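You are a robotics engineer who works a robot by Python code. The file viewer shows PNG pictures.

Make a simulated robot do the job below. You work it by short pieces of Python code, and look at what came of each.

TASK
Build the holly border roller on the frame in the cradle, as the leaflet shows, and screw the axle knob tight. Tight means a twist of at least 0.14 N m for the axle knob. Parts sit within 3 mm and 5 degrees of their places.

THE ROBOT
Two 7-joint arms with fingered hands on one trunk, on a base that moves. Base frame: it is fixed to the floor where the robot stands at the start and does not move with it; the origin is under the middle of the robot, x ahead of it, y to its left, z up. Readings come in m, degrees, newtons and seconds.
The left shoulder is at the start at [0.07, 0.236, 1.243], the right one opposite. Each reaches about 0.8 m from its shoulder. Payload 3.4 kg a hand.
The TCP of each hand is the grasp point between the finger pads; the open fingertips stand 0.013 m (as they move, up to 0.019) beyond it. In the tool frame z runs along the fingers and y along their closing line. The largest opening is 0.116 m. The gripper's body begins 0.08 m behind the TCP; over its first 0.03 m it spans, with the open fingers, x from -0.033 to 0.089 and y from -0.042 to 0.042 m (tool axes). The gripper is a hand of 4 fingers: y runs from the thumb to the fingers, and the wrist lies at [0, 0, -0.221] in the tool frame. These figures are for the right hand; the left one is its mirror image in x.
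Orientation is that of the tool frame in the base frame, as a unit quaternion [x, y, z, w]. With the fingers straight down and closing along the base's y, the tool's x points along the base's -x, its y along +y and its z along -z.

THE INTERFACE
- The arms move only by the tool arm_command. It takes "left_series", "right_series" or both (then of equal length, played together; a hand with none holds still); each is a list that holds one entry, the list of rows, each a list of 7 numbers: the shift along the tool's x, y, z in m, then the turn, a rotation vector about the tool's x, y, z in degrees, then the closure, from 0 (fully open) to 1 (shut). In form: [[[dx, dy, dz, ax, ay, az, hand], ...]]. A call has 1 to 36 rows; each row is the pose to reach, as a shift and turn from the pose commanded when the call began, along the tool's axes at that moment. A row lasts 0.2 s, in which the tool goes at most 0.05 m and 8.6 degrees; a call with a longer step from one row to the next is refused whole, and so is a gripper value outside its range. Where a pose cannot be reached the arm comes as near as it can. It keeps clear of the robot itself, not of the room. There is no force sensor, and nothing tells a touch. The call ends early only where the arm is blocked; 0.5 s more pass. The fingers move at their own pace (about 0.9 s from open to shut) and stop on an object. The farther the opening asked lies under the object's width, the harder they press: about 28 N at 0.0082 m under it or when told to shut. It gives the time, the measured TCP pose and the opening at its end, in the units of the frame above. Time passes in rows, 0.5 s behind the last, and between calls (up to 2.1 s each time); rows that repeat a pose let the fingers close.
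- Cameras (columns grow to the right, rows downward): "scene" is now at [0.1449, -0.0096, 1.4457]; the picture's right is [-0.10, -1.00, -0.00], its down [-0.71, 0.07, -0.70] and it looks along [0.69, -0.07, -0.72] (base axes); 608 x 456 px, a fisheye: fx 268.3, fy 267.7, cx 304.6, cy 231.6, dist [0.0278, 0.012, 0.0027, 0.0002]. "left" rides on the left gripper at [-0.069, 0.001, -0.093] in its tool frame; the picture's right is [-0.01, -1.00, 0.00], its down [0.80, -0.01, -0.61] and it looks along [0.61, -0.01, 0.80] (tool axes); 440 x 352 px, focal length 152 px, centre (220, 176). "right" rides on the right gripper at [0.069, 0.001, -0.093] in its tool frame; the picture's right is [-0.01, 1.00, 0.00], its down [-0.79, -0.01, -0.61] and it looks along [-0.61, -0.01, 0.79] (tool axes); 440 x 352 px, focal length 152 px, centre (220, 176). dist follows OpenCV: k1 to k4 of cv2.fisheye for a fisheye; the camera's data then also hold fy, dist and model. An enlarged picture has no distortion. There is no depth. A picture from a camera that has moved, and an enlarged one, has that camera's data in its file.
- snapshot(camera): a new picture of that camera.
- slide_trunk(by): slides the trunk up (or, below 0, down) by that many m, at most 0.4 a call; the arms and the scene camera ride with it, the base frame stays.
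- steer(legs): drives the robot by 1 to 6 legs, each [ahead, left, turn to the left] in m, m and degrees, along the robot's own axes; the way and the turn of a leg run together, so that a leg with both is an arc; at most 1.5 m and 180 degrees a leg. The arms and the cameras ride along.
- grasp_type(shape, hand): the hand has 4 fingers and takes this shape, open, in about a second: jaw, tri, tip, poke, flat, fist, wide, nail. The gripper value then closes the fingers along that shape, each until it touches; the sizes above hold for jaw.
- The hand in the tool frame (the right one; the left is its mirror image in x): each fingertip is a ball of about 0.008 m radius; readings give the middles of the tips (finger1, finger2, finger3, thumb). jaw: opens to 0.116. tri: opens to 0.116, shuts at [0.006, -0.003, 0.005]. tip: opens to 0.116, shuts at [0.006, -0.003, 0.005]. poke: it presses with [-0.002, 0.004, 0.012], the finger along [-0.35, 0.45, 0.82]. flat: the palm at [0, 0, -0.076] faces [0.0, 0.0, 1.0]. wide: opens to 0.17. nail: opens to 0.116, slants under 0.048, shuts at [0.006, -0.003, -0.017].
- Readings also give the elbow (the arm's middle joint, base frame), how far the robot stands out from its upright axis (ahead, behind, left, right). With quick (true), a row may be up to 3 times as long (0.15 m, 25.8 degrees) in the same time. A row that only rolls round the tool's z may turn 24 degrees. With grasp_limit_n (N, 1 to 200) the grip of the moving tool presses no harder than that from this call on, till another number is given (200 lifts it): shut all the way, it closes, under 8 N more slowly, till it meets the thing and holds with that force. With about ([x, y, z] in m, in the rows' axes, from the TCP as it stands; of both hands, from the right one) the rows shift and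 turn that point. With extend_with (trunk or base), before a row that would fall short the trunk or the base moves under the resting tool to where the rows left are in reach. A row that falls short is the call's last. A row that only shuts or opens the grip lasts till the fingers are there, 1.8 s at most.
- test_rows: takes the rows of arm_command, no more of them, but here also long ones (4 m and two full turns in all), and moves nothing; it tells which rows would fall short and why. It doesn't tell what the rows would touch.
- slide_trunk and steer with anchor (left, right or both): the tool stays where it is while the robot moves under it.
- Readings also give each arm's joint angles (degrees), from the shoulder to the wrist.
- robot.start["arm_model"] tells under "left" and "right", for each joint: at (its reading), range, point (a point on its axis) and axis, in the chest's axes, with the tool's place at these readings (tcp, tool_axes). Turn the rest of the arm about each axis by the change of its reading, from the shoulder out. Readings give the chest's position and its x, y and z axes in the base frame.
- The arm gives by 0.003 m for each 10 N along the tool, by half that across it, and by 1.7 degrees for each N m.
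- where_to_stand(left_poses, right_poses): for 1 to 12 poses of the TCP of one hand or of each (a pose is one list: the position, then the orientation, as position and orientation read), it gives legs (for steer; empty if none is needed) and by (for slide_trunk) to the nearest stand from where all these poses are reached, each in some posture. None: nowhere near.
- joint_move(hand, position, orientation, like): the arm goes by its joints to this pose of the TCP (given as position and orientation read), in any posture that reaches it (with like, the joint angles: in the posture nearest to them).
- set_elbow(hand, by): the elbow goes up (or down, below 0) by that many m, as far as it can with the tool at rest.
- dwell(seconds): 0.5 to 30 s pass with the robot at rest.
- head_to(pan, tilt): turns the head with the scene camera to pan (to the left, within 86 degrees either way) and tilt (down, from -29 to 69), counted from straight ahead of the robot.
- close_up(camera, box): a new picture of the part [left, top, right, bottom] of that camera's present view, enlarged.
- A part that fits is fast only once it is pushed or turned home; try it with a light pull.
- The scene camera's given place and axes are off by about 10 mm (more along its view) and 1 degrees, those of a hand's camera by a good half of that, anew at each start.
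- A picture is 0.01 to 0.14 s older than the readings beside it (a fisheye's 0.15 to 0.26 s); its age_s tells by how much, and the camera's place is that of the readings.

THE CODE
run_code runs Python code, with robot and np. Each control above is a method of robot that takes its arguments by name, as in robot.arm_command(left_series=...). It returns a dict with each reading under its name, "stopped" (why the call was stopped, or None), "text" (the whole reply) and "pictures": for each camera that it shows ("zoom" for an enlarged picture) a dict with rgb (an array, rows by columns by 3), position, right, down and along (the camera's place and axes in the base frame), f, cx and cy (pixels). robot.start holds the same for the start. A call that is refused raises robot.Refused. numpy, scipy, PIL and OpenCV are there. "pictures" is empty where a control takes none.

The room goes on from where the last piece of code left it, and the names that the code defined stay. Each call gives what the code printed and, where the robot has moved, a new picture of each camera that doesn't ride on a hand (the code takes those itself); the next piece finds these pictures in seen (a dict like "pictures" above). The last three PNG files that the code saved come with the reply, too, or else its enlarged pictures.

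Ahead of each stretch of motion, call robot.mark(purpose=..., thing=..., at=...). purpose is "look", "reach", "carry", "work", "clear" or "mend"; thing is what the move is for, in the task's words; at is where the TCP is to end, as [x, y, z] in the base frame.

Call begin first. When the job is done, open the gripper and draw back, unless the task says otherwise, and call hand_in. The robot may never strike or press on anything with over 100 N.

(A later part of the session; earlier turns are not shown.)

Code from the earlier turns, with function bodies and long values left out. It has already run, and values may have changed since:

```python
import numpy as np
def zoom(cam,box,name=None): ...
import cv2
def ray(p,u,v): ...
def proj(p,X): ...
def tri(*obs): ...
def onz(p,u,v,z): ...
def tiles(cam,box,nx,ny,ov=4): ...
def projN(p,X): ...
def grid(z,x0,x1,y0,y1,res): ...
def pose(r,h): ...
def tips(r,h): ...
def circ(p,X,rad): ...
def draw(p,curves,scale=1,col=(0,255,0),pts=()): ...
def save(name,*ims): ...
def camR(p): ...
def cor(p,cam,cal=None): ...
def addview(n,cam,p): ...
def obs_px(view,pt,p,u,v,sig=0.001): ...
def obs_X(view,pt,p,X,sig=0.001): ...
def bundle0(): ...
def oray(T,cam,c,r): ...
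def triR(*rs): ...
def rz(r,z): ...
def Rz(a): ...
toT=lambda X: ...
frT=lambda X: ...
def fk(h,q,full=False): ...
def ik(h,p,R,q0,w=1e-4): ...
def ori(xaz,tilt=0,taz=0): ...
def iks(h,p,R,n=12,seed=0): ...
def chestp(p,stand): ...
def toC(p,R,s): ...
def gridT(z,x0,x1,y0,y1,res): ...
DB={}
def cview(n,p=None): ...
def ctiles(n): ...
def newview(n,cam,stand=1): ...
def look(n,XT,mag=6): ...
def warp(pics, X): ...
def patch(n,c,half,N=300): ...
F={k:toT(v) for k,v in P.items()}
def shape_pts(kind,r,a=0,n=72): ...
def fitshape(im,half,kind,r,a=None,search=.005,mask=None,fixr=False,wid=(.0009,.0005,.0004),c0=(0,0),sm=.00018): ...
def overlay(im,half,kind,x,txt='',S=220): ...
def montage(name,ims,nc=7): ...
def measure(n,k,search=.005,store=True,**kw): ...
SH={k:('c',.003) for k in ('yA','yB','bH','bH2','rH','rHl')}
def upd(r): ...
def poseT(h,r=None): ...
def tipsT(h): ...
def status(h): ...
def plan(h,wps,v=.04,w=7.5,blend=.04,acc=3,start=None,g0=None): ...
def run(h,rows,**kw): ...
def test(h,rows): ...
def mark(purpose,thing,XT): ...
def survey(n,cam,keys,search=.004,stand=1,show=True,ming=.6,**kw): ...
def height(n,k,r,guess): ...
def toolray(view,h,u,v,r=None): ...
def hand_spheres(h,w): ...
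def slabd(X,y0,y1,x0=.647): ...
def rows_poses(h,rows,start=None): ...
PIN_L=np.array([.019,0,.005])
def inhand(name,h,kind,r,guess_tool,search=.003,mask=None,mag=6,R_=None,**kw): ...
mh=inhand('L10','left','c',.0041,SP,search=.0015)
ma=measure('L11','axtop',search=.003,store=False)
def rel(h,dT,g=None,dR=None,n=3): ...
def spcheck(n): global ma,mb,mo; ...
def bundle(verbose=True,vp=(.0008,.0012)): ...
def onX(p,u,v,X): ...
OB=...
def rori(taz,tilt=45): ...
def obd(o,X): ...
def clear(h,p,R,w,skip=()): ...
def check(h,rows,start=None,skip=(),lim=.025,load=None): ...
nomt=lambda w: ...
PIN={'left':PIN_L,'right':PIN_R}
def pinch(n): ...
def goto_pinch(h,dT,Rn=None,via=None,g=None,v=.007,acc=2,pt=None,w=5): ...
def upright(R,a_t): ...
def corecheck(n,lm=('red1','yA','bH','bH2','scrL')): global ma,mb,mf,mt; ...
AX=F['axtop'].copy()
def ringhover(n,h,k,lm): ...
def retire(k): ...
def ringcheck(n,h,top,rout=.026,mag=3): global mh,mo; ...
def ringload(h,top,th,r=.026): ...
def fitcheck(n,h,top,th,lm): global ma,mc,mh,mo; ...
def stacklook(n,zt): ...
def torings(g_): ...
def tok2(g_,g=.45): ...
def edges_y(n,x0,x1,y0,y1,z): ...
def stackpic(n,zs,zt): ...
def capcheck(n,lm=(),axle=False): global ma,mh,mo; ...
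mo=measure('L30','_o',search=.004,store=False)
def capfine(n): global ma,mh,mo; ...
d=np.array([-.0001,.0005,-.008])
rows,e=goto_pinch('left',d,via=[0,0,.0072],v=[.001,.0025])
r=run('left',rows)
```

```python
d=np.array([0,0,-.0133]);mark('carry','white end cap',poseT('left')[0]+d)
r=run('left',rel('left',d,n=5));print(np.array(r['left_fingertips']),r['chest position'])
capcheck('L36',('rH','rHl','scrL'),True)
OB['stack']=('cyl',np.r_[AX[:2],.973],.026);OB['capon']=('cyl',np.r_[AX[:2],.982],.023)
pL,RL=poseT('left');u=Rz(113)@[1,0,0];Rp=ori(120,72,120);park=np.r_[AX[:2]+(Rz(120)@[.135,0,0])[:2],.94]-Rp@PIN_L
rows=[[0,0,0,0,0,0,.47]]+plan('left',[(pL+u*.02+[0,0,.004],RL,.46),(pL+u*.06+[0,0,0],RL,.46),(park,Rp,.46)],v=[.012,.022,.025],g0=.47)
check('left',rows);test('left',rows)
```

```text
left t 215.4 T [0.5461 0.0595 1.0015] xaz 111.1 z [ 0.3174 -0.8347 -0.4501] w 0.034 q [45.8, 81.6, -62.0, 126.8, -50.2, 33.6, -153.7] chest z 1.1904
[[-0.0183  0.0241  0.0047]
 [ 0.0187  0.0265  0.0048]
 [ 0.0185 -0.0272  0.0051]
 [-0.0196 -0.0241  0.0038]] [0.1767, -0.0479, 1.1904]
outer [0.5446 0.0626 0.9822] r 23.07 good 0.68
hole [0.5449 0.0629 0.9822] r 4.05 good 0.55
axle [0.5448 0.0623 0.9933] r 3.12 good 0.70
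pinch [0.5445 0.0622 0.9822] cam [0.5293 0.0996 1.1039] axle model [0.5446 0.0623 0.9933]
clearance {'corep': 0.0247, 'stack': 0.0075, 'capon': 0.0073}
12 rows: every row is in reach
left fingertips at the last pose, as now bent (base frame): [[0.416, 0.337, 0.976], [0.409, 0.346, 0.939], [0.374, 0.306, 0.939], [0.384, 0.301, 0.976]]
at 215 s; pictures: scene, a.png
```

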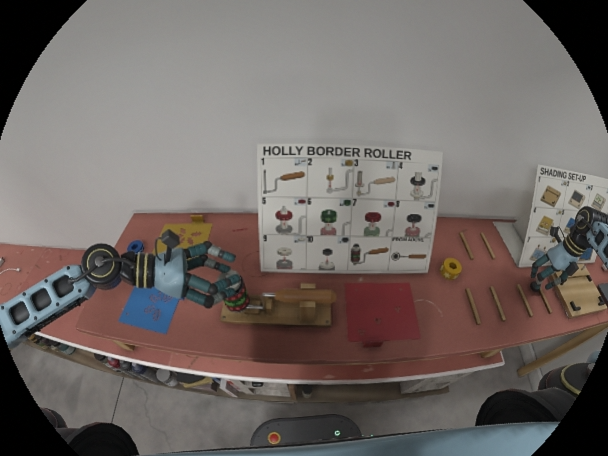

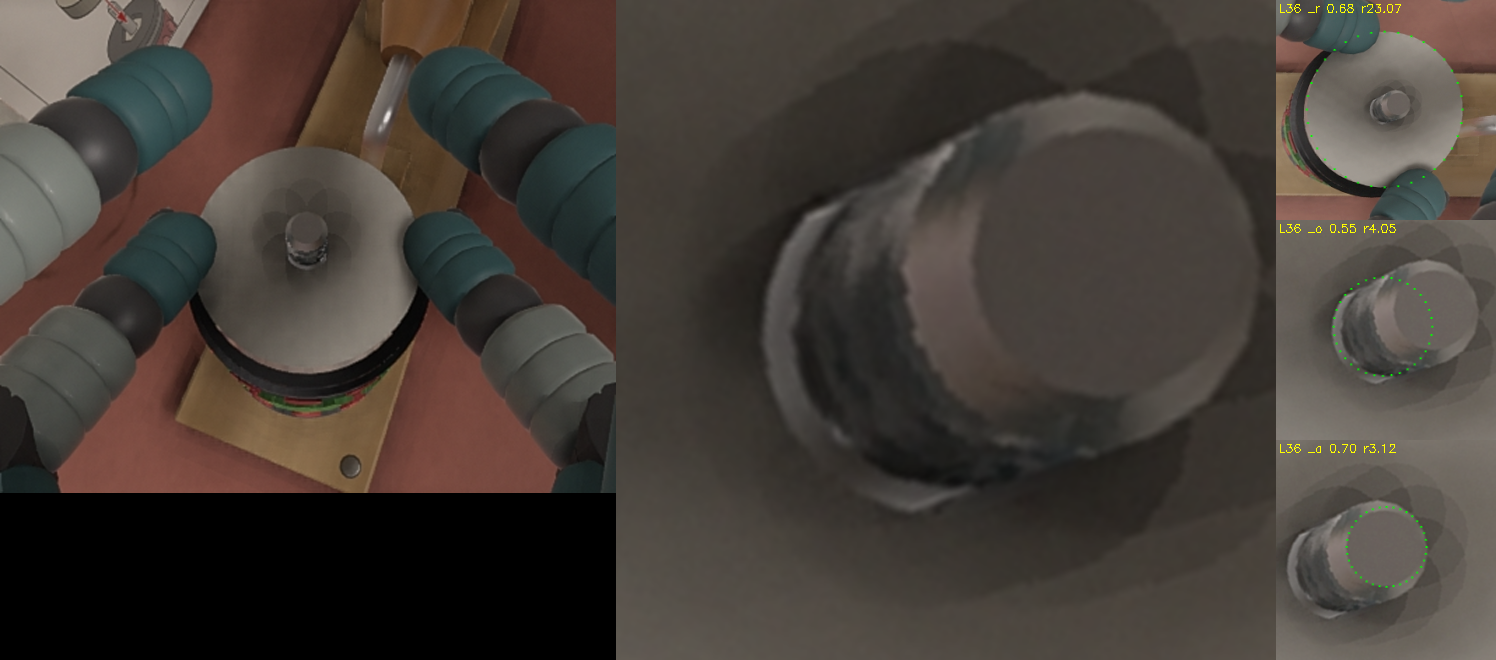

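```python
mark('clear','white end cap',park);r=run('left',rows)
p=newview('L37','left');zl=look('L37',[.5446,.0623,.985],6);zl2=look('L37',[.5446,.0623,.945],2.5)
newview('S20','scene');zs=look('S20',[.5445,.062,.94],6);survey('S20','scene',['bH','bH2','scrL','scrR','rH','rHl']);survey('L37','left',['scrL','scrR','rH','rHl','axtop']);bundle(0)
stackpic('S20',zs,[(.982,.023)])
save('a',draw(zl,[],1.7),draw(zl2,[],1.7))
p=newview('R32','right');zr=look('R32',F['knob'],4);save('c',draw(p,[],1.7),draw(zr,[],1.7))
```

```text
left t 221.9 T [0.4795 0.1782 0.9593] xaz 119.0 z [ 0.4723 -0.8256 -0.3087] w 0.0618 q [-27.1, 24.2, 32.7, 122.9, -75.7, 83.8, -160.6] chest z 1.1911
dropped S20 bH2
dropped L37 scrR
dropped L37 rH
dropped L37 rHl
at 222 s; pictures: scene, b.png, a.png, c.png
```

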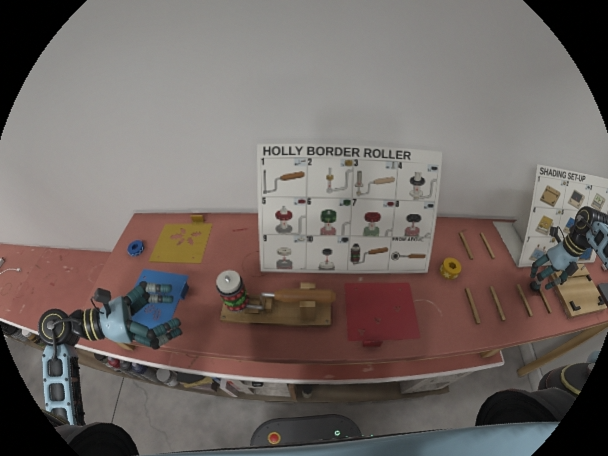

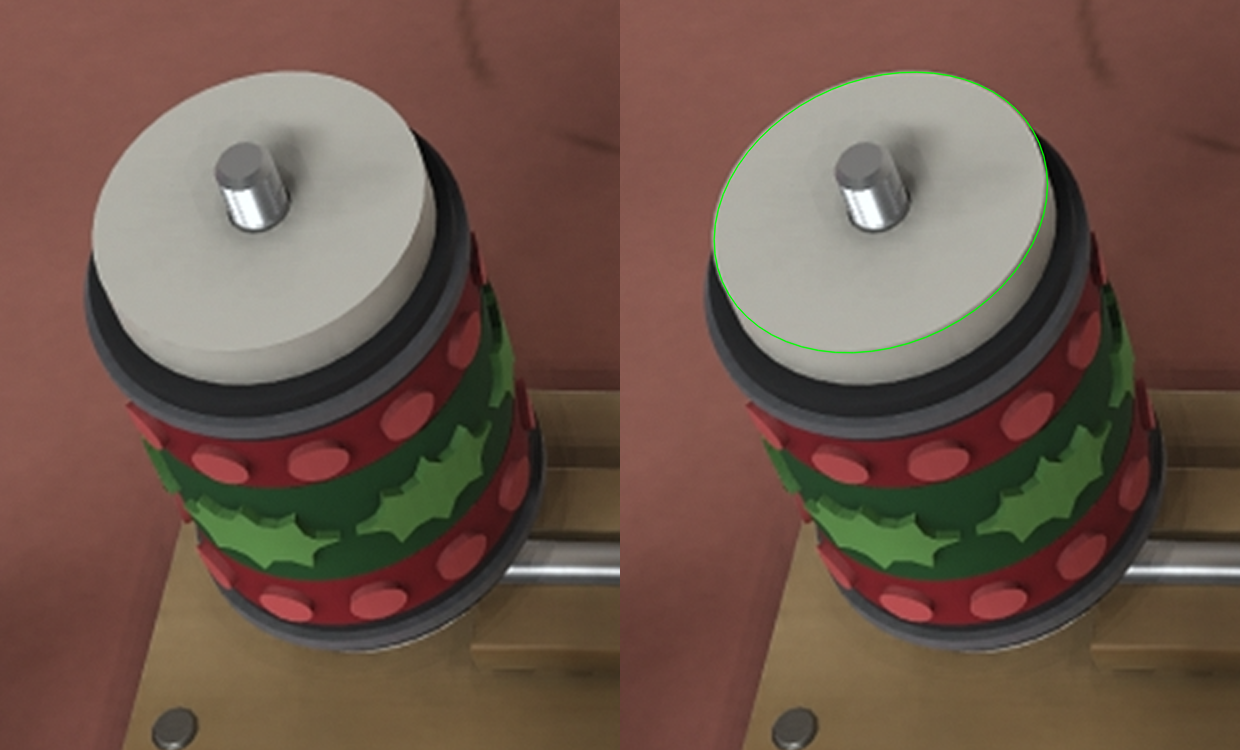

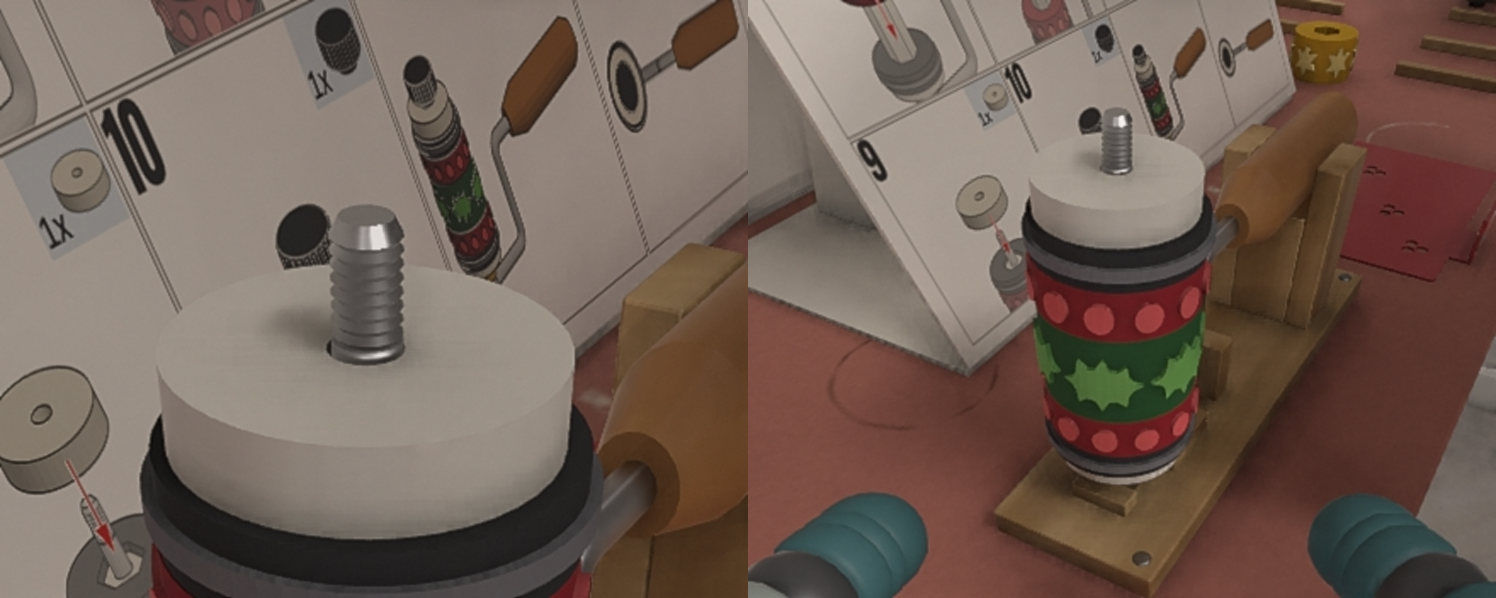

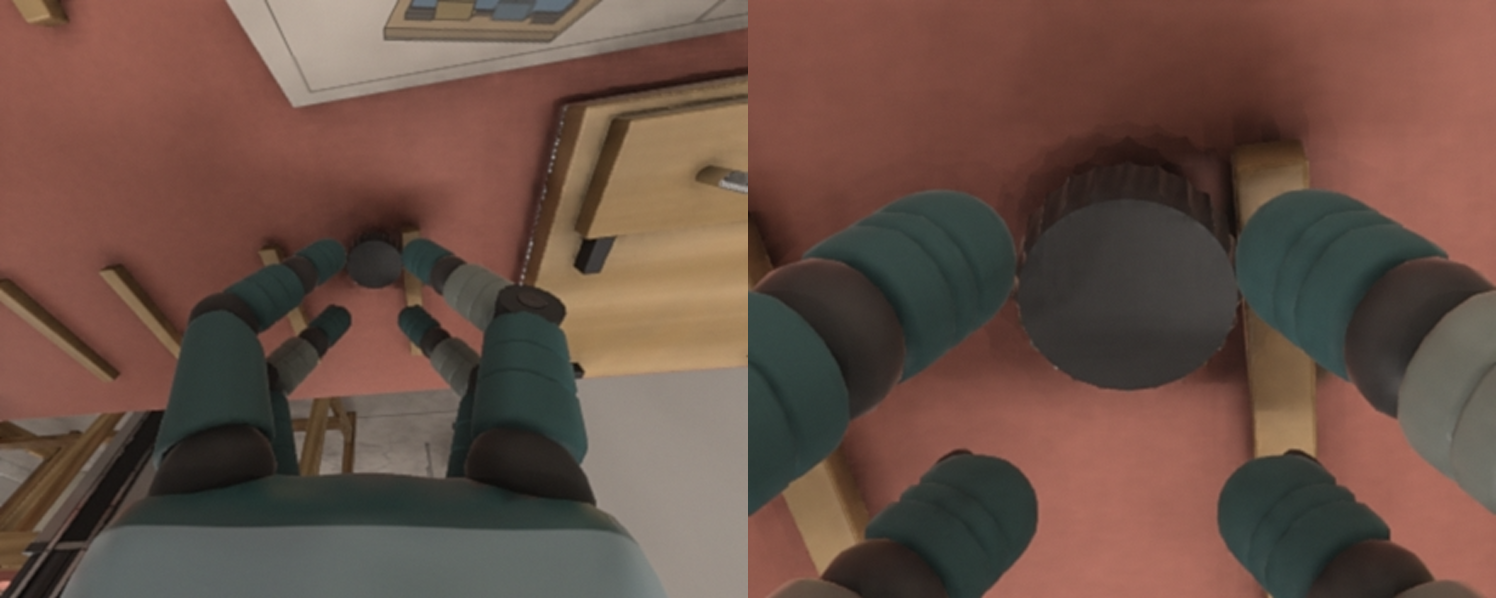

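```python
def tcpv(n):
    h=DB[n]['cam'];return pinch(n)-poseT(h)[1]@PIN[h]
look('R32',F['knob'],6);SH['knob']=('c',.015)
m=measure('R32','knob',search=.003,store=False,wid=(.0005,.0004,.0003));print(m['X'],m['r'],m['good'],'tcp',tcpv('R32'),poseT('right')[0])
dk=m['X']-tcpv('R32');print(dk);save('a',m['im'])
pR,RR=poseT('right');u=-RR[:,1];u[2]=0
zc=F['knob'][2]
p1=pR+[dk[0],dk[1],dk[2]+.005+.0032]   # ball centres 3 mm above the knob's top
p2=p1+u*.016
p3=p2-u*.003+[0,0,-.007]
rows=plan('right',[(p1+[0,0,.008],RR,.85),(p1,RR,.85),(p2,RR,.85),(p3,RR,.85)],v=[.006,.004,.005,.003],acc=1.2);check('right',rows,skip=('knob',));print(len(rows),p1,p2,p3)
```

```text
[ 0.5766 -0.7321  0.8752] 0.014829817802553467 0.875 tcp [ 0.5748 -0.7313  0.9006] [ 0.5761 -0.731   0.9028]
[ 0.0017 -0.0008 -0.0255]
clearance {'s5': 0.013, 's6': 0.0045}
11 [ 0.5778 -0.7319  0.8855] [ 0.58   -0.716   0.8855] [ 0.5796 -0.719   0.8785]
at 222 s; pictures: a.png
```

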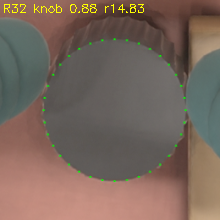

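```python
p1=pR+[.0010,-.0007,-.0184];p2=p1+u*.016;p3=p2-u*.003+[0,0,-.0065]
rows=plan('right',[(p1+[0,0,.008],RR,.85),(p1,RR,.85),(p2,RR,.85),(p3,RR,.85)],v=[.006,.004,.005,.003],acc=1.2)
mark('reach','axle knob',p3);r=run('right',rows);print(np.array(r['right_fingertips']),r['chest position'])
retire('knob')
def knobcheck(n,top=-.001,lm=()):
    global mk
    p=newview(n,'right')
    if lm: survey(n,'right',list(lm),search=.004);bundle(0)
    t=tcpv(n);F['_k']=t+[0,0,top];SH['_k']=('c',.015);z_=look(n,F['_k'],3.5);look(n,F['_k'],6)
    mk=measure(n,'_k',search=.005,store=False,wid=(.0005,.0004,.0003));c=toT(cview(n)['position']);X=c+(mk['X']-c)*.015/mk['r']
    print('knob',mk['X'],'r %.2f good %.2f'%(mk['r']*1e3,mk['good']),'by size',X,'tcp',t,'rel',X-t,'tool',poseT('right')[1].T@(X-t));mk['Xs']=X
    save('a',draw(z_,[],1.7),mk['im'])
knobcheck('R33',-.002)
```

```text
right t 224.6 T [ 0.5776 -0.7169  0.8771] xaz -7.8 z [-0.0019  0.0005 -1.    ] w 0.0156 q [41.2, 87.1, -56.1, 64.1, -85.4, 75.7, -100.7] chest z 1.1911
[[ 0.0191  0.0173  0.0047]
 [-0.0187  0.0167  0.0052]
 [-0.019  -0.0178  0.0053]
 [ 0.0188 -0.0159  0.0054]] [0.1753, -0.0481, 1.1911]
knob [ 0.5772 -0.7207  0.8758] r 14.95 good 0.88 by size [ 0.5769 -0.7207  0.8755] tcp [ 0.577  -0.7183  0.8778] rel [-0.0001 -0.0024 -0.0023] tool [0.0002 0.0024 0.0023]
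at 225 s; pictures: scene, a.png
```

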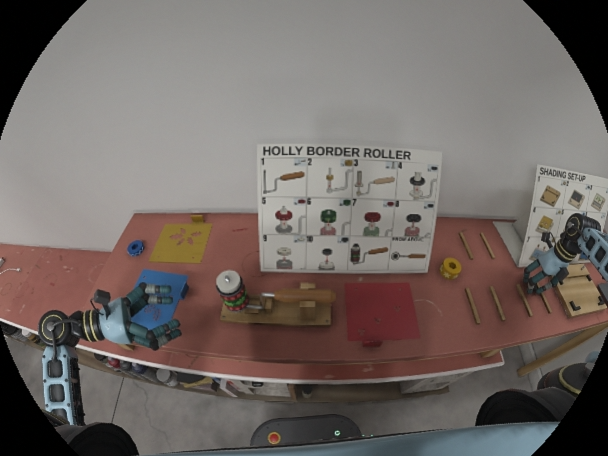

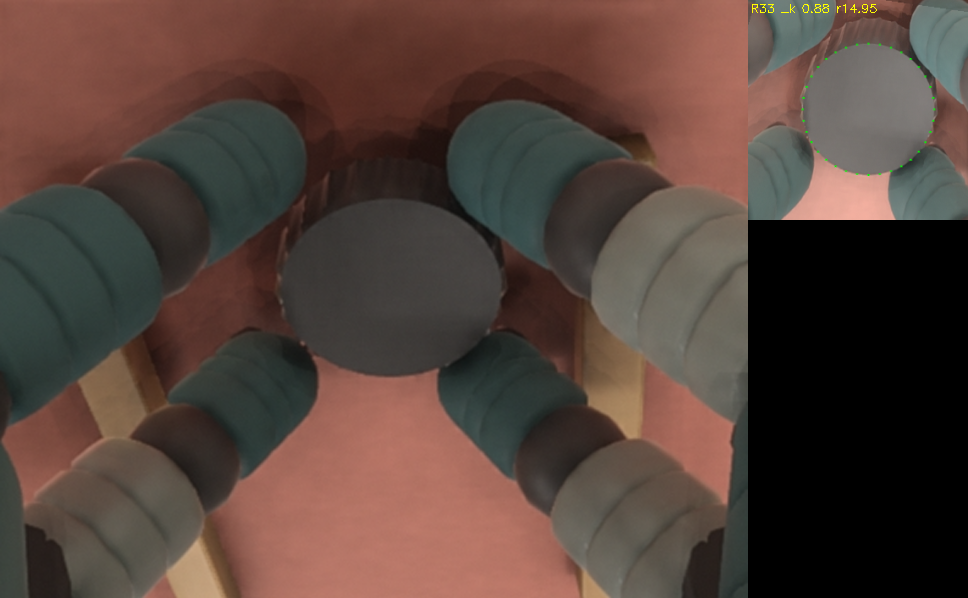

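```python
import inspect
status('right'); status('left')
print(tipsT('right'))
```

```text
right t 224.6 T [ 0.5776 -0.7169  0.8771] xaz -7.8 z [-0.0019  0.0005 -1.    ] w 0.0156 q [41.2, 87.1, -56.1, 64.1, -85.4, 75.7, -100.7] chest z 1.1911
left t 224.6 T [0.4797 0.178  0.9594] xaz 119.1 z [ 0.4722 -0.824  -0.3131] w 0.0618 q [-27.1, 24.3, 32.7, 122.9, -75.7, 83.8, -160.5] chest z 1.1911
[[ 0.5942 -0.7367  0.8724]
 [ 0.5568 -0.7309  0.8719]
 [ 0.5612 -0.6967  0.8718]
 [ 0.5984 -0.7037  0.8717]]
at 225 s; pictures: none, as the robot has not moved
```

```python
knobcheck('R34',top=-.002)
p=DB['R34']['full']
save('b',draw(p,[],2))
```

```text
knob [ 0.5772 -0.7207  0.8758] r 14.95 good 0.88 by size [ 0.5769 -0.7207  0.8755] tcp [ 0.577  -0.7183  0.8778] rel [-0.0001 -0.0024 -0.0023] tool [0.0002 0.0024 0.0023]
at 225 s; pictures: a.png, b.png
```

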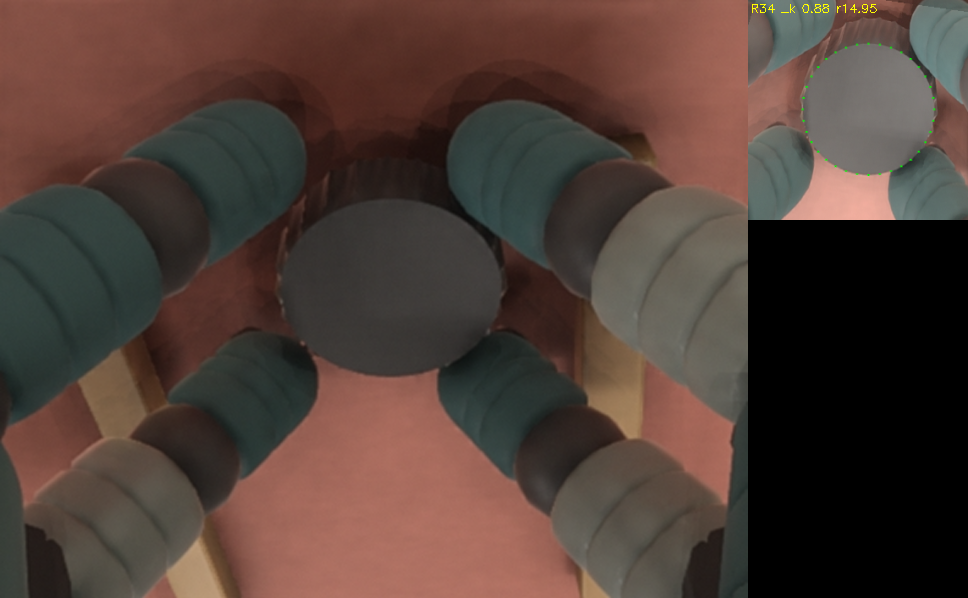

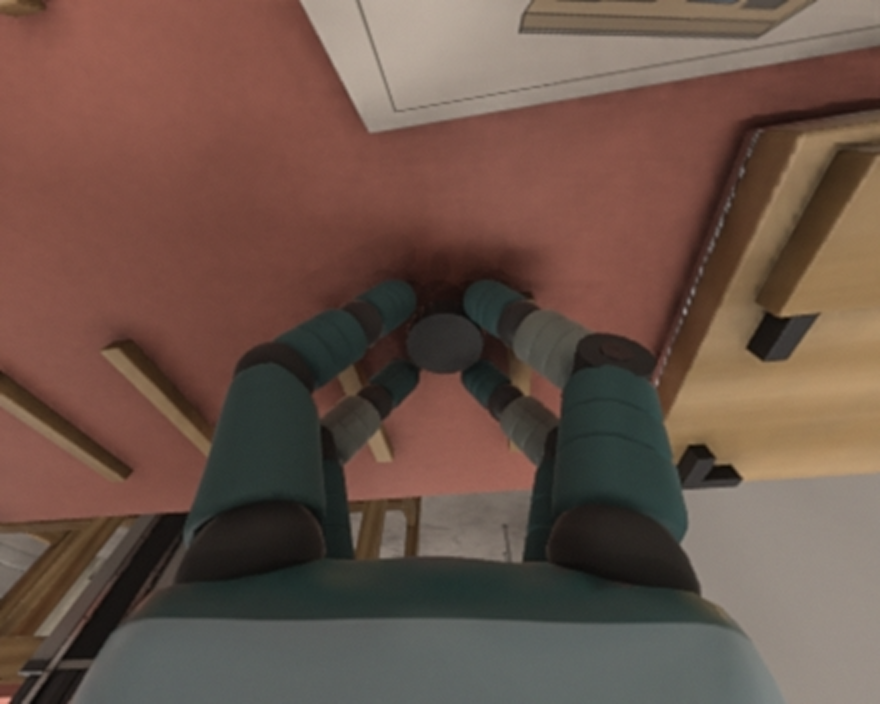

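```python
p,R=poseT('right')
mark('reach','axle knob',p+[0,-.001,-.001])
rows=rel('right',[0,-.001,-.001],n=2)
rows+= [rows[-1][:6]+[1.0],rows[-1][:6]+[1.0]]
r=run('right',rows,grasp_limit_n=15)
print(r['stopped']);print(tipsT('right'))
p,R=poseT('right');print(((tipsT('right')-p)@R).round(4))
knobcheck('R35',top=-.001)
```

```text
right t 226.0 T [ 0.5782 -0.7186  0.8769] xaz -7.8 z [-0.0019  0.0005 -1.    ] w 0.005 q [41.0, 87.0, -56.2, 63.8, -85.3, 75.5, -101.0] chest z 1.1911
None
[[ 0.5963 -0.7315  0.874 ]
 [ 0.5594 -0.7213  0.8758]
 [ 0.5606 -0.7078  0.8725]
 [ 0.5973 -0.7171  0.8739]]
[[ 0.0197  0.0103  0.0029]
 [-0.0183  0.0052  0.0011]
 [-0.0189 -0.0083  0.0044]
 [ 0.0187 -0.0041  0.003 ]]
knob [ 0.5749 -0.7197  0.8753] r 15.21 good 0.51 by size [ 0.5759 -0.7198  0.8767] tcp [ 0.5765 -0.7192  0.8763] rel [-0.0005 -0.0006  0.0004] tool [-0.0005  0.0007 -0.0004]
at 226 s; pictures: scene, a.png
```

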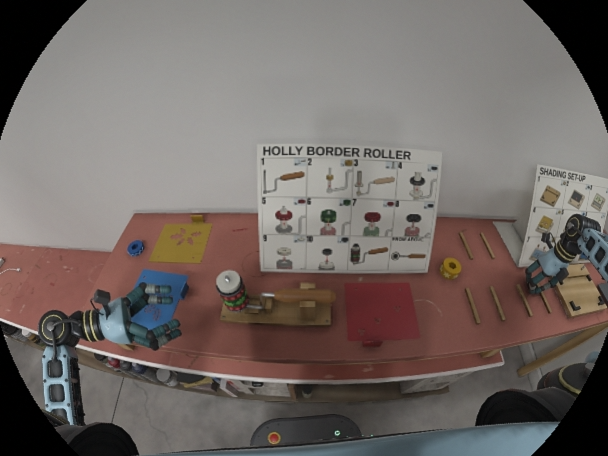

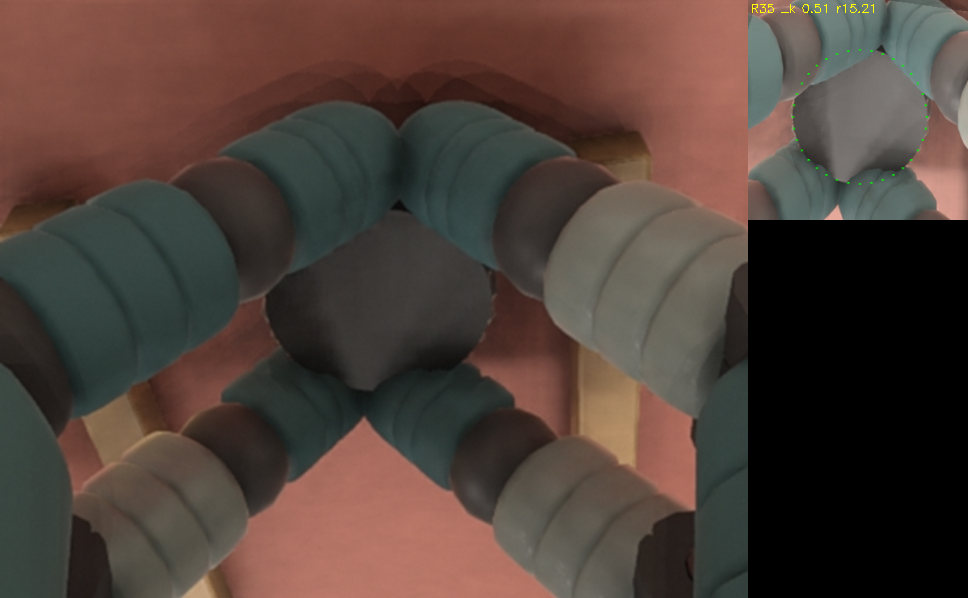

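```python
p,R=poseT('right')
mark('carry','axle knob',p+[0,0,.006])
rows=rel('right',[0,0,.006],n=3)
r=run('right',rows)
p,R=poseT('right');print(((tipsT('right')-p)@R).round(4))
knobcheck('R36',top=0)
newview('S21','scene');z=look('S21',[.577,-.72,.875],6)
save('b',draw(z,[],1.5))
```

```text
right t 227.0 T [ 0.5783 -0.7205  0.8842] xaz -7.8 z [-0.0019  0.0005 -1.    ] w 0.0048 q [41.5, 87.5, -55.7, 64.1, -85.5, 76.4, -100.9] chest z 1.1911
[[ 0.0197  0.0103  0.0029]
 [-0.0183  0.0052  0.0011]
 [-0.0189 -0.0091  0.0043]
 [ 0.0187 -0.0041  0.003 ]]
knob [ 0.5772 -0.7199  0.8821] r 15.07 good 0.53 by size [ 0.5775 -0.7199  0.8825] tcp [ 0.5779 -0.7196  0.8821] rel [-0.0003 -0.0003  0.0004] tool [-0.0003  0.0004 -0.0004]
at 227 s; pictures: scene, a.png, b.png
```

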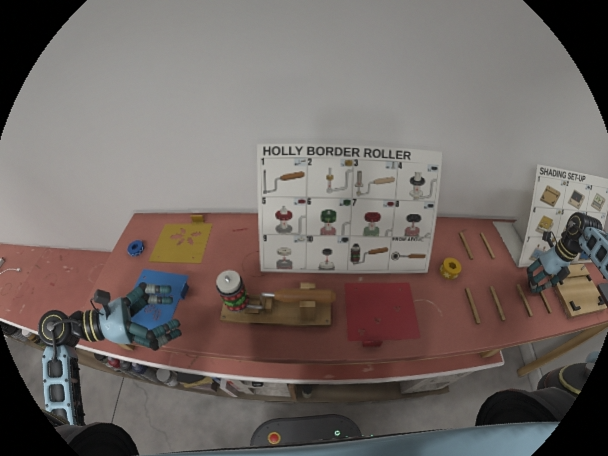

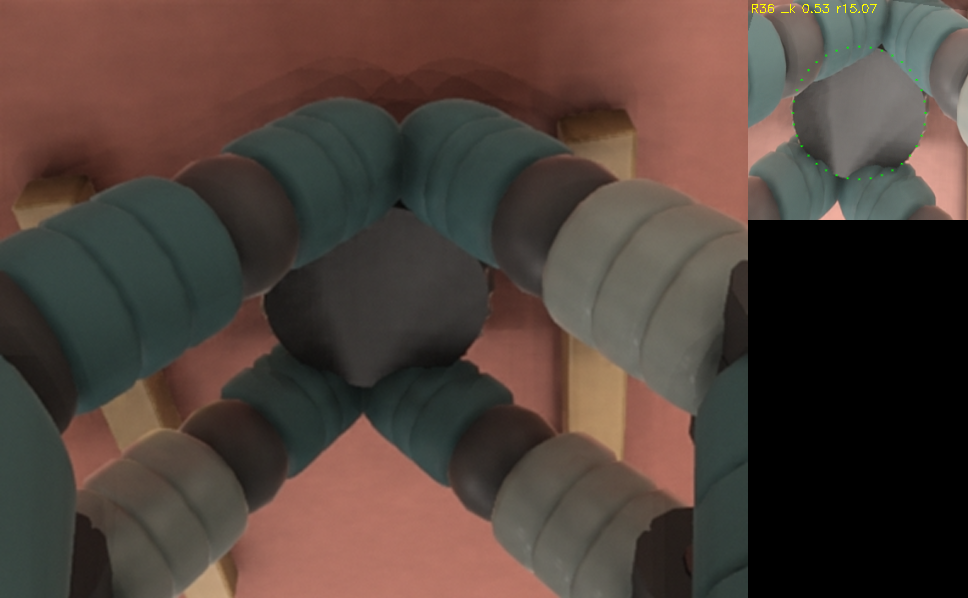

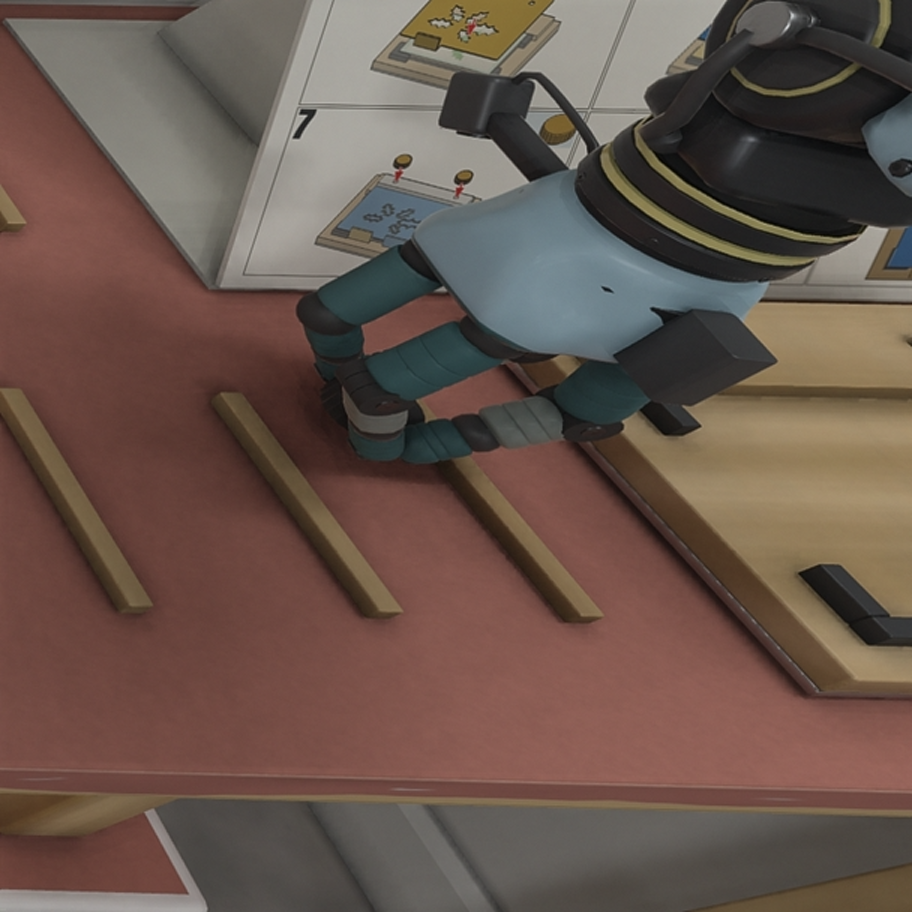

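```python
box=[190,140,250,196]
z0=zoom('right',box)
upd(robot.dwell(seconds=3))
z1=zoom('right',box)
p,R=poseT('right');print(((tipsT('right')-p)@R).round(4))
a=z0['rgb'].astype(float);b=z1['rgb'].astype(float)
d=np.clip(128+4*(b-a),0,255).astype(np.uint8)
save('a',z0['rgb'],z1['rgb'],d)
print(a.shape)
```

```text
[[ 0.0197  0.0103  0.0029]
 [-0.0183  0.0052  0.0011]
 [-0.0189 -0.0091  0.0043]
 [ 0.0187 -0.0041  0.003 ]]
(352, 440, 3)
at 230 s; pictures: scene, a.png
```

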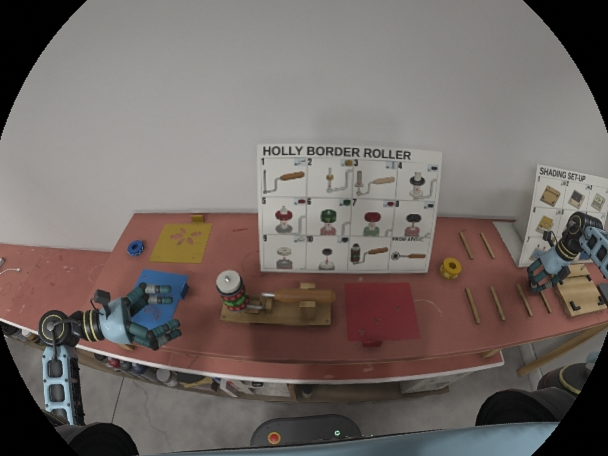

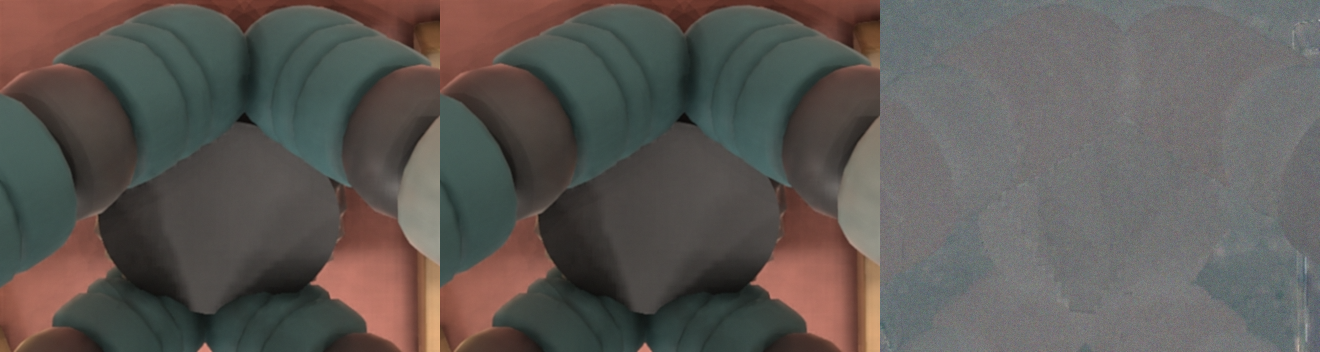

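```python
print(list(OB.keys()))
print(robot.start['arm_model']['right'])
p,R=poseT('right')
AXp=np.array([.5446,.0623])
for xm in (.58,.61,.64):
    wps=[(p+[0,0.005,.05],ori(-5),None),([xm,-.52,1.0],ori(25),None),([xm,-.2,1.035],ori(90),None),([.55,.045,1.04],ori(152),None),([*AXp,1.019],ori(158),None)]
    rows=plan('right',wps,v=[.025,.04,.04,.04,.012],w=7.5)
    print(xm,len(rows));test('right',rows);check('right',rows,load=[[0,0,.008,.018]],lim=.04)
```

```text
['crank', 'rod', 'handle', 'post', 'axle', 'yel', 'blue', 's1', 's2', 's3', 's4', 's5', 's6', 'tray', 'corep', 'stack', 'capon']
{'at': [-7.5, 137.06, 26.54, 103.62, -41.57, 90.36, 118.69], 'range': [[-66.0, 170.0], [-23.0, 147.0], [-147.0, 147.0], [2.0, 144.0], [-164.0, 164.0], [-115.0, 115.0], [-172.0, 172.0]], 'point': [[0.0665, -0.1685, 0.0004], [0.0665, -0.2354, 0.0004], [0.0742, -0.2912, 0.06], [0.1187, -0.4122, 0.2045], [0.2128, -0.3825, 0.2271], [0.394, -0.2838, 0.2293], [0.3944, -0.2838, 0.1743]], 'axis': [[0.0, -1.0, 0.0006], [-0.9918, 0.0001, 0.1278], [0.0935, -0.6808, 0.7265], [-0.3653, 0.6553, 0.6611], [0.8781, 0.4784, 0.0111], [-0.4784, 0.8782, -0.0032], [0.0057, -0.0006, -1.0]], 'slides': [False, False, False, False, False, False, False], 'tcp': [0.3953, -0.2839, 0.0079], 'tool_axes': [[-1.0, 0.0019, -0.0057], [0.0019, 1.0, -0.0006], [0.0057, -0.0006, -1.0]]}
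0.58 30
30 rows: every row is in reach
right fingertips at the last pose, as now bent (base frame): [[0.476, 0.25, 1.014], [0.514, 0.243, 1.015], [0.513, 0.229, 1.013], [0.476, 0.236, 1.015]]
clearance {'axle': 0.0201, 's5': 0.0256, 's6': 0.0155, 'corep': 0.0382, 'stack': 0.033, 'capon': 0.024, 'L_axle': 0.0, 'L_s5': 0.0264, 'L_s6': 0.012, 'L_corep': 0.0214, 'L_stack': 0.02, 'L_capon': 0.011}
0.61 30
30 rows: every row is in reach
right fingertips at the last pose, as now bent (base frame): [[0.476, 0.25, 1.014], [0.514, 0.243, 1.015], [0.513, 0.229, 1.013], [0.476, 0.236, 1.015]]
clearance {'axle': 0.0201, 's5': 0.0256, 's6': 0.0155, 'corep': 0.0382, 'stack': 0.033, 'capon': 0.024, 'L_axle': 0.0, 'L_s5': 0.0264, 'L_s6': 0.012, 'L_corep': 0.0214, 'L_stack': 0.02, 'L_capon': 0.011}
0.64 30
30 rows: every row is in reach
right fingertips at the last pose, as now bent (base frame): [[0.476, 0.25, 1.014], [0.514, 0.243, 1.015], [0.513, 0.229, 1.013], [0.476, 0.236, 1.015]]
clearance {'axle': 0.0201, 's5': 0.0256, 's6': 0.0155, 'corep': 0.0382, 'stack': 0.033, 'capon': 0.024, 'L_axle': 0.0, 'L_s5': 0.0264, 'L_s6': 0.012, 'L_corep': 0.0214, 'L_stack': 0.02, 'L_capon': 0.011}
at 230 s; pictures: scene
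```

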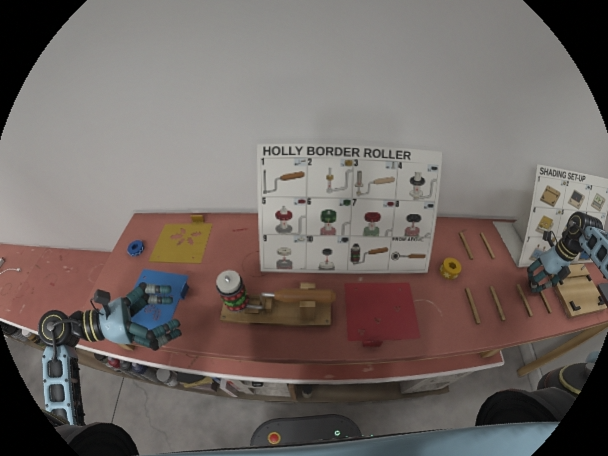

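```python
p,R=poseT('right');xm=.61
wps=[(p+[0,0.005,.05],ori(-5),None),([xm,-.52,1.0],ori(25),None),([xm,-.2,1.035],ori(90),None),([.55,.045,1.04],ori(152),None),([*AXp,1.0165],ori(158),None)]
rows=plan('right',wps,v=[.025,.038,.038,.038,.010],w=7.)
print(len(rows));test('right',rows)
mark('carry','axle knob',[*AXp,1.0165])
r=run('right',rows);print(r['stopped']);status('left')
p,R=poseT('right');print(((tipsT('right')-p)@R).round(4))
knobcheck('R37',top=0)
newview('L38','left');z=look('L38',[.5446,.0623,1.0],6)
newview('S22','scene');z2=look('S22',[.5446,.0623,1.0],6)
save('b',draw(z,[],2.2));save('c',draw(z2,[],1.5))
```

```text
32
32 rows: every row is in reach
right fingertips at the last pose, as now bent (base frame): [[0.476, 0.25, 1.011], [0.514, 0.243, 1.012], [0.513, 0.229, 1.01], [0.476, 0.236, 1.012]]
right t 237.6 T [0.5448 0.0639 1.014 ] xaz 157.8 z [ 0.0056 -0.0021 -1.    ] w 0.0019 q [90.5, -7.6, -82.4, 74.7, -91.8, 97.4, -159.7] chest z 1.1923
None
left t 237.6 T [0.4781 0.1796 0.9588] xaz 119.1 z [ 0.4752 -0.8228 -0.3118] w 0.0618 q [-26.8, 23.4, 33.0, 123.1, -76.3, 84.6, -160.4] chest z 1.1923
[[ 0.0194  0.0059  0.0022]
 [-0.0187  0.0022 -0.0001]
 [-0.0189 -0.0091  0.0043]
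 [ 0.0191 -0.0031  0.0018]]
knob [0.5459 0.0613 1.0143] r 15.08 good 0.35 by size [0.5455 0.0615 1.0148] tcp [0.5439 0.0631 1.0143] rel [ 0.0017 -0.0016  0.0005] tool [-0.0021 -0.0009 -0.0005]
at 238 s; pictures: scene, a.png, b.png, c.png
```

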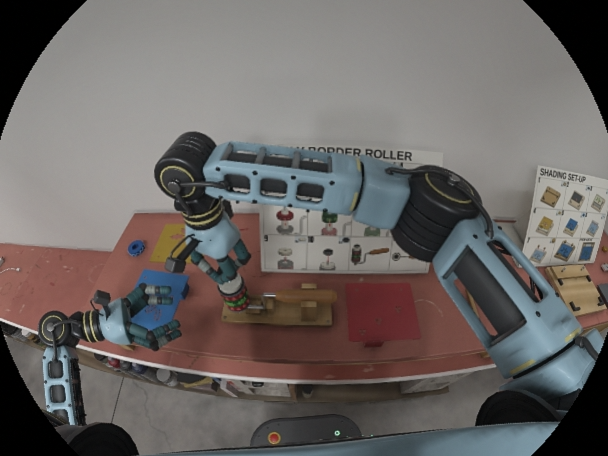

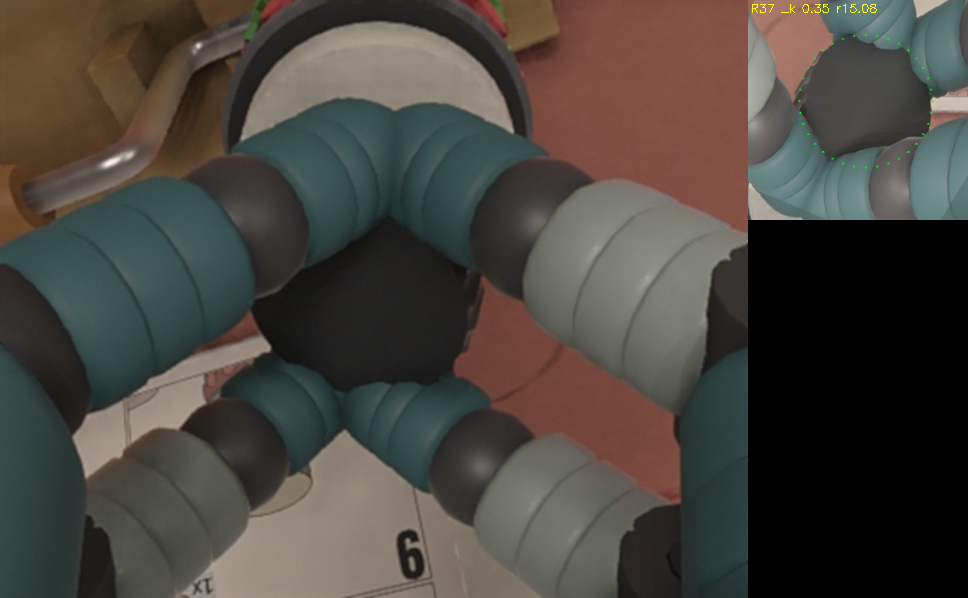

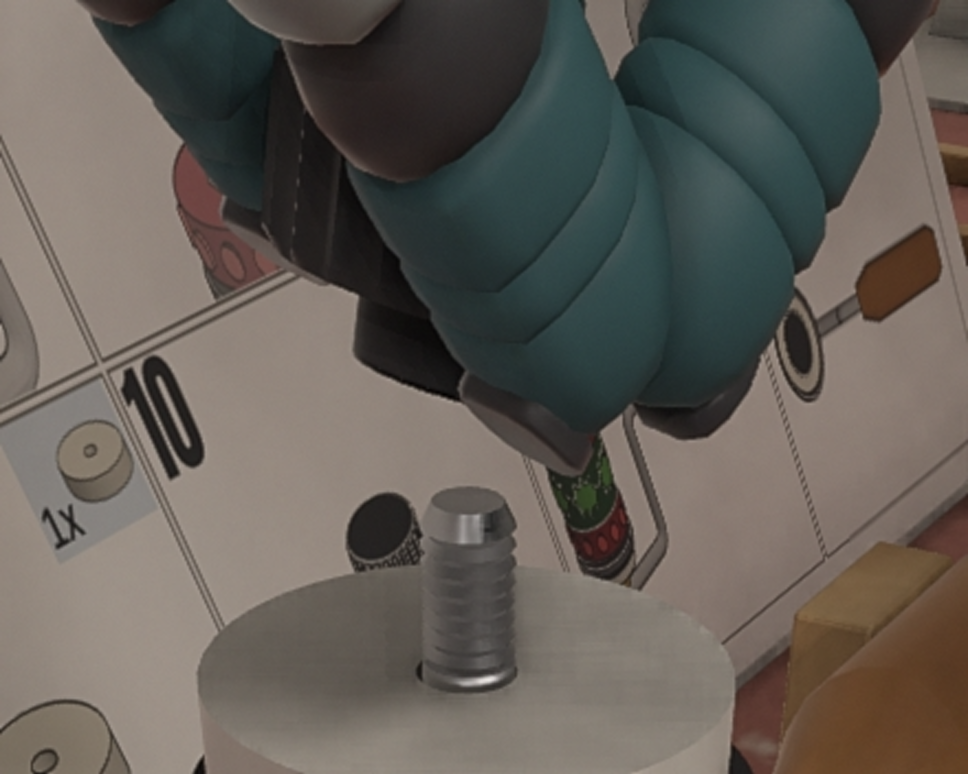

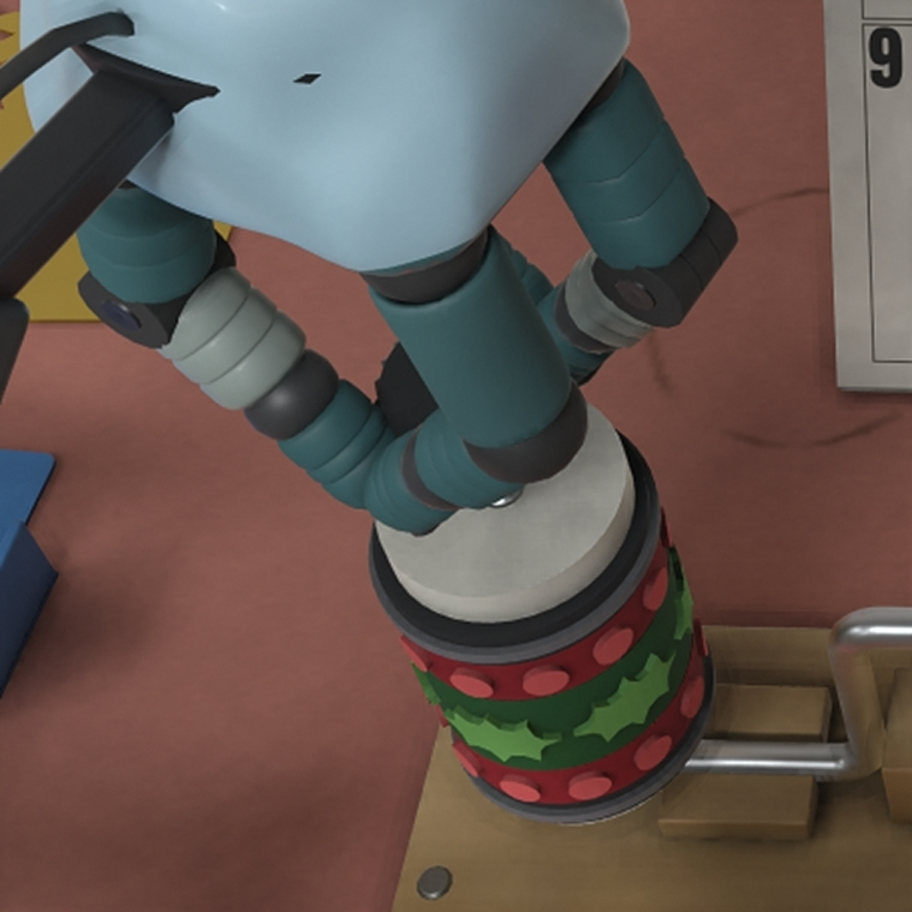

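```python
def gam(p,g=.5,gain=1.3):
    q=dict(p);q['rgb']=np.clip(255*gain*(p['rgb']/255.)**g-40,0,255).astype(np.uint8);return q
def grid(im,scale,step=20):
    im=im.copy()
    for x in range(0,int(im.shape[1]/scale),step):
        cv2.line(im,(int(x*scale),0),(int(x*scale),6),(255,255,0),1);cv2.putText(im,str(x),(int(x*scale)+2,16),0,.35,(255,255,0),1)
    for y in range(0,int(im.shape[0]/scale),step):
        cv2.line(im,(0,int(y*scale)),(6,int(y*scale)),(255,255,0),1);cv2.putText(im,str(y),(8,int(y*scale)+4),0,.35,(255,255,0),1)
    return im
def avgzoom(n,XT,mag=6,k=4):
    zs=[look(n,XT,mag) for i in range(k)]
    z=dict(zs[0]);z['rgb']=np.mean([a['rgb'] for a in zs],0);del DB[n]['tiles'][-k:];z8=dict(z);z8['rgb']=z['rgb'].astype(np.uint8);DB[n]['tiles'].append(z8);return z
zl=avgzoom('L38',[.5446,.0623,1.004]);zr=avgzoom('R37',[.5455,.0615,1.0145]);
zs=avgzoom('S22',[.5446,.0623,1.005],8)
save('a',grid(draw(gam(zl),[],3),3));save('b',grid(draw(gam(zr),[],3),3));save('c',grid(draw(gam(zs),[],2),2))
print(toT(cview('L38')['position']),toT(cview('R37')['position']),toT(cview('S22')['position']))
```

```text
[0.449  0.2297 1.0538] [0.4774 0.0921 1.1102] [ 0.2809 -0.0845  1.401 ]
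at 238 s; pictures: a.png, b.png, c.png
```

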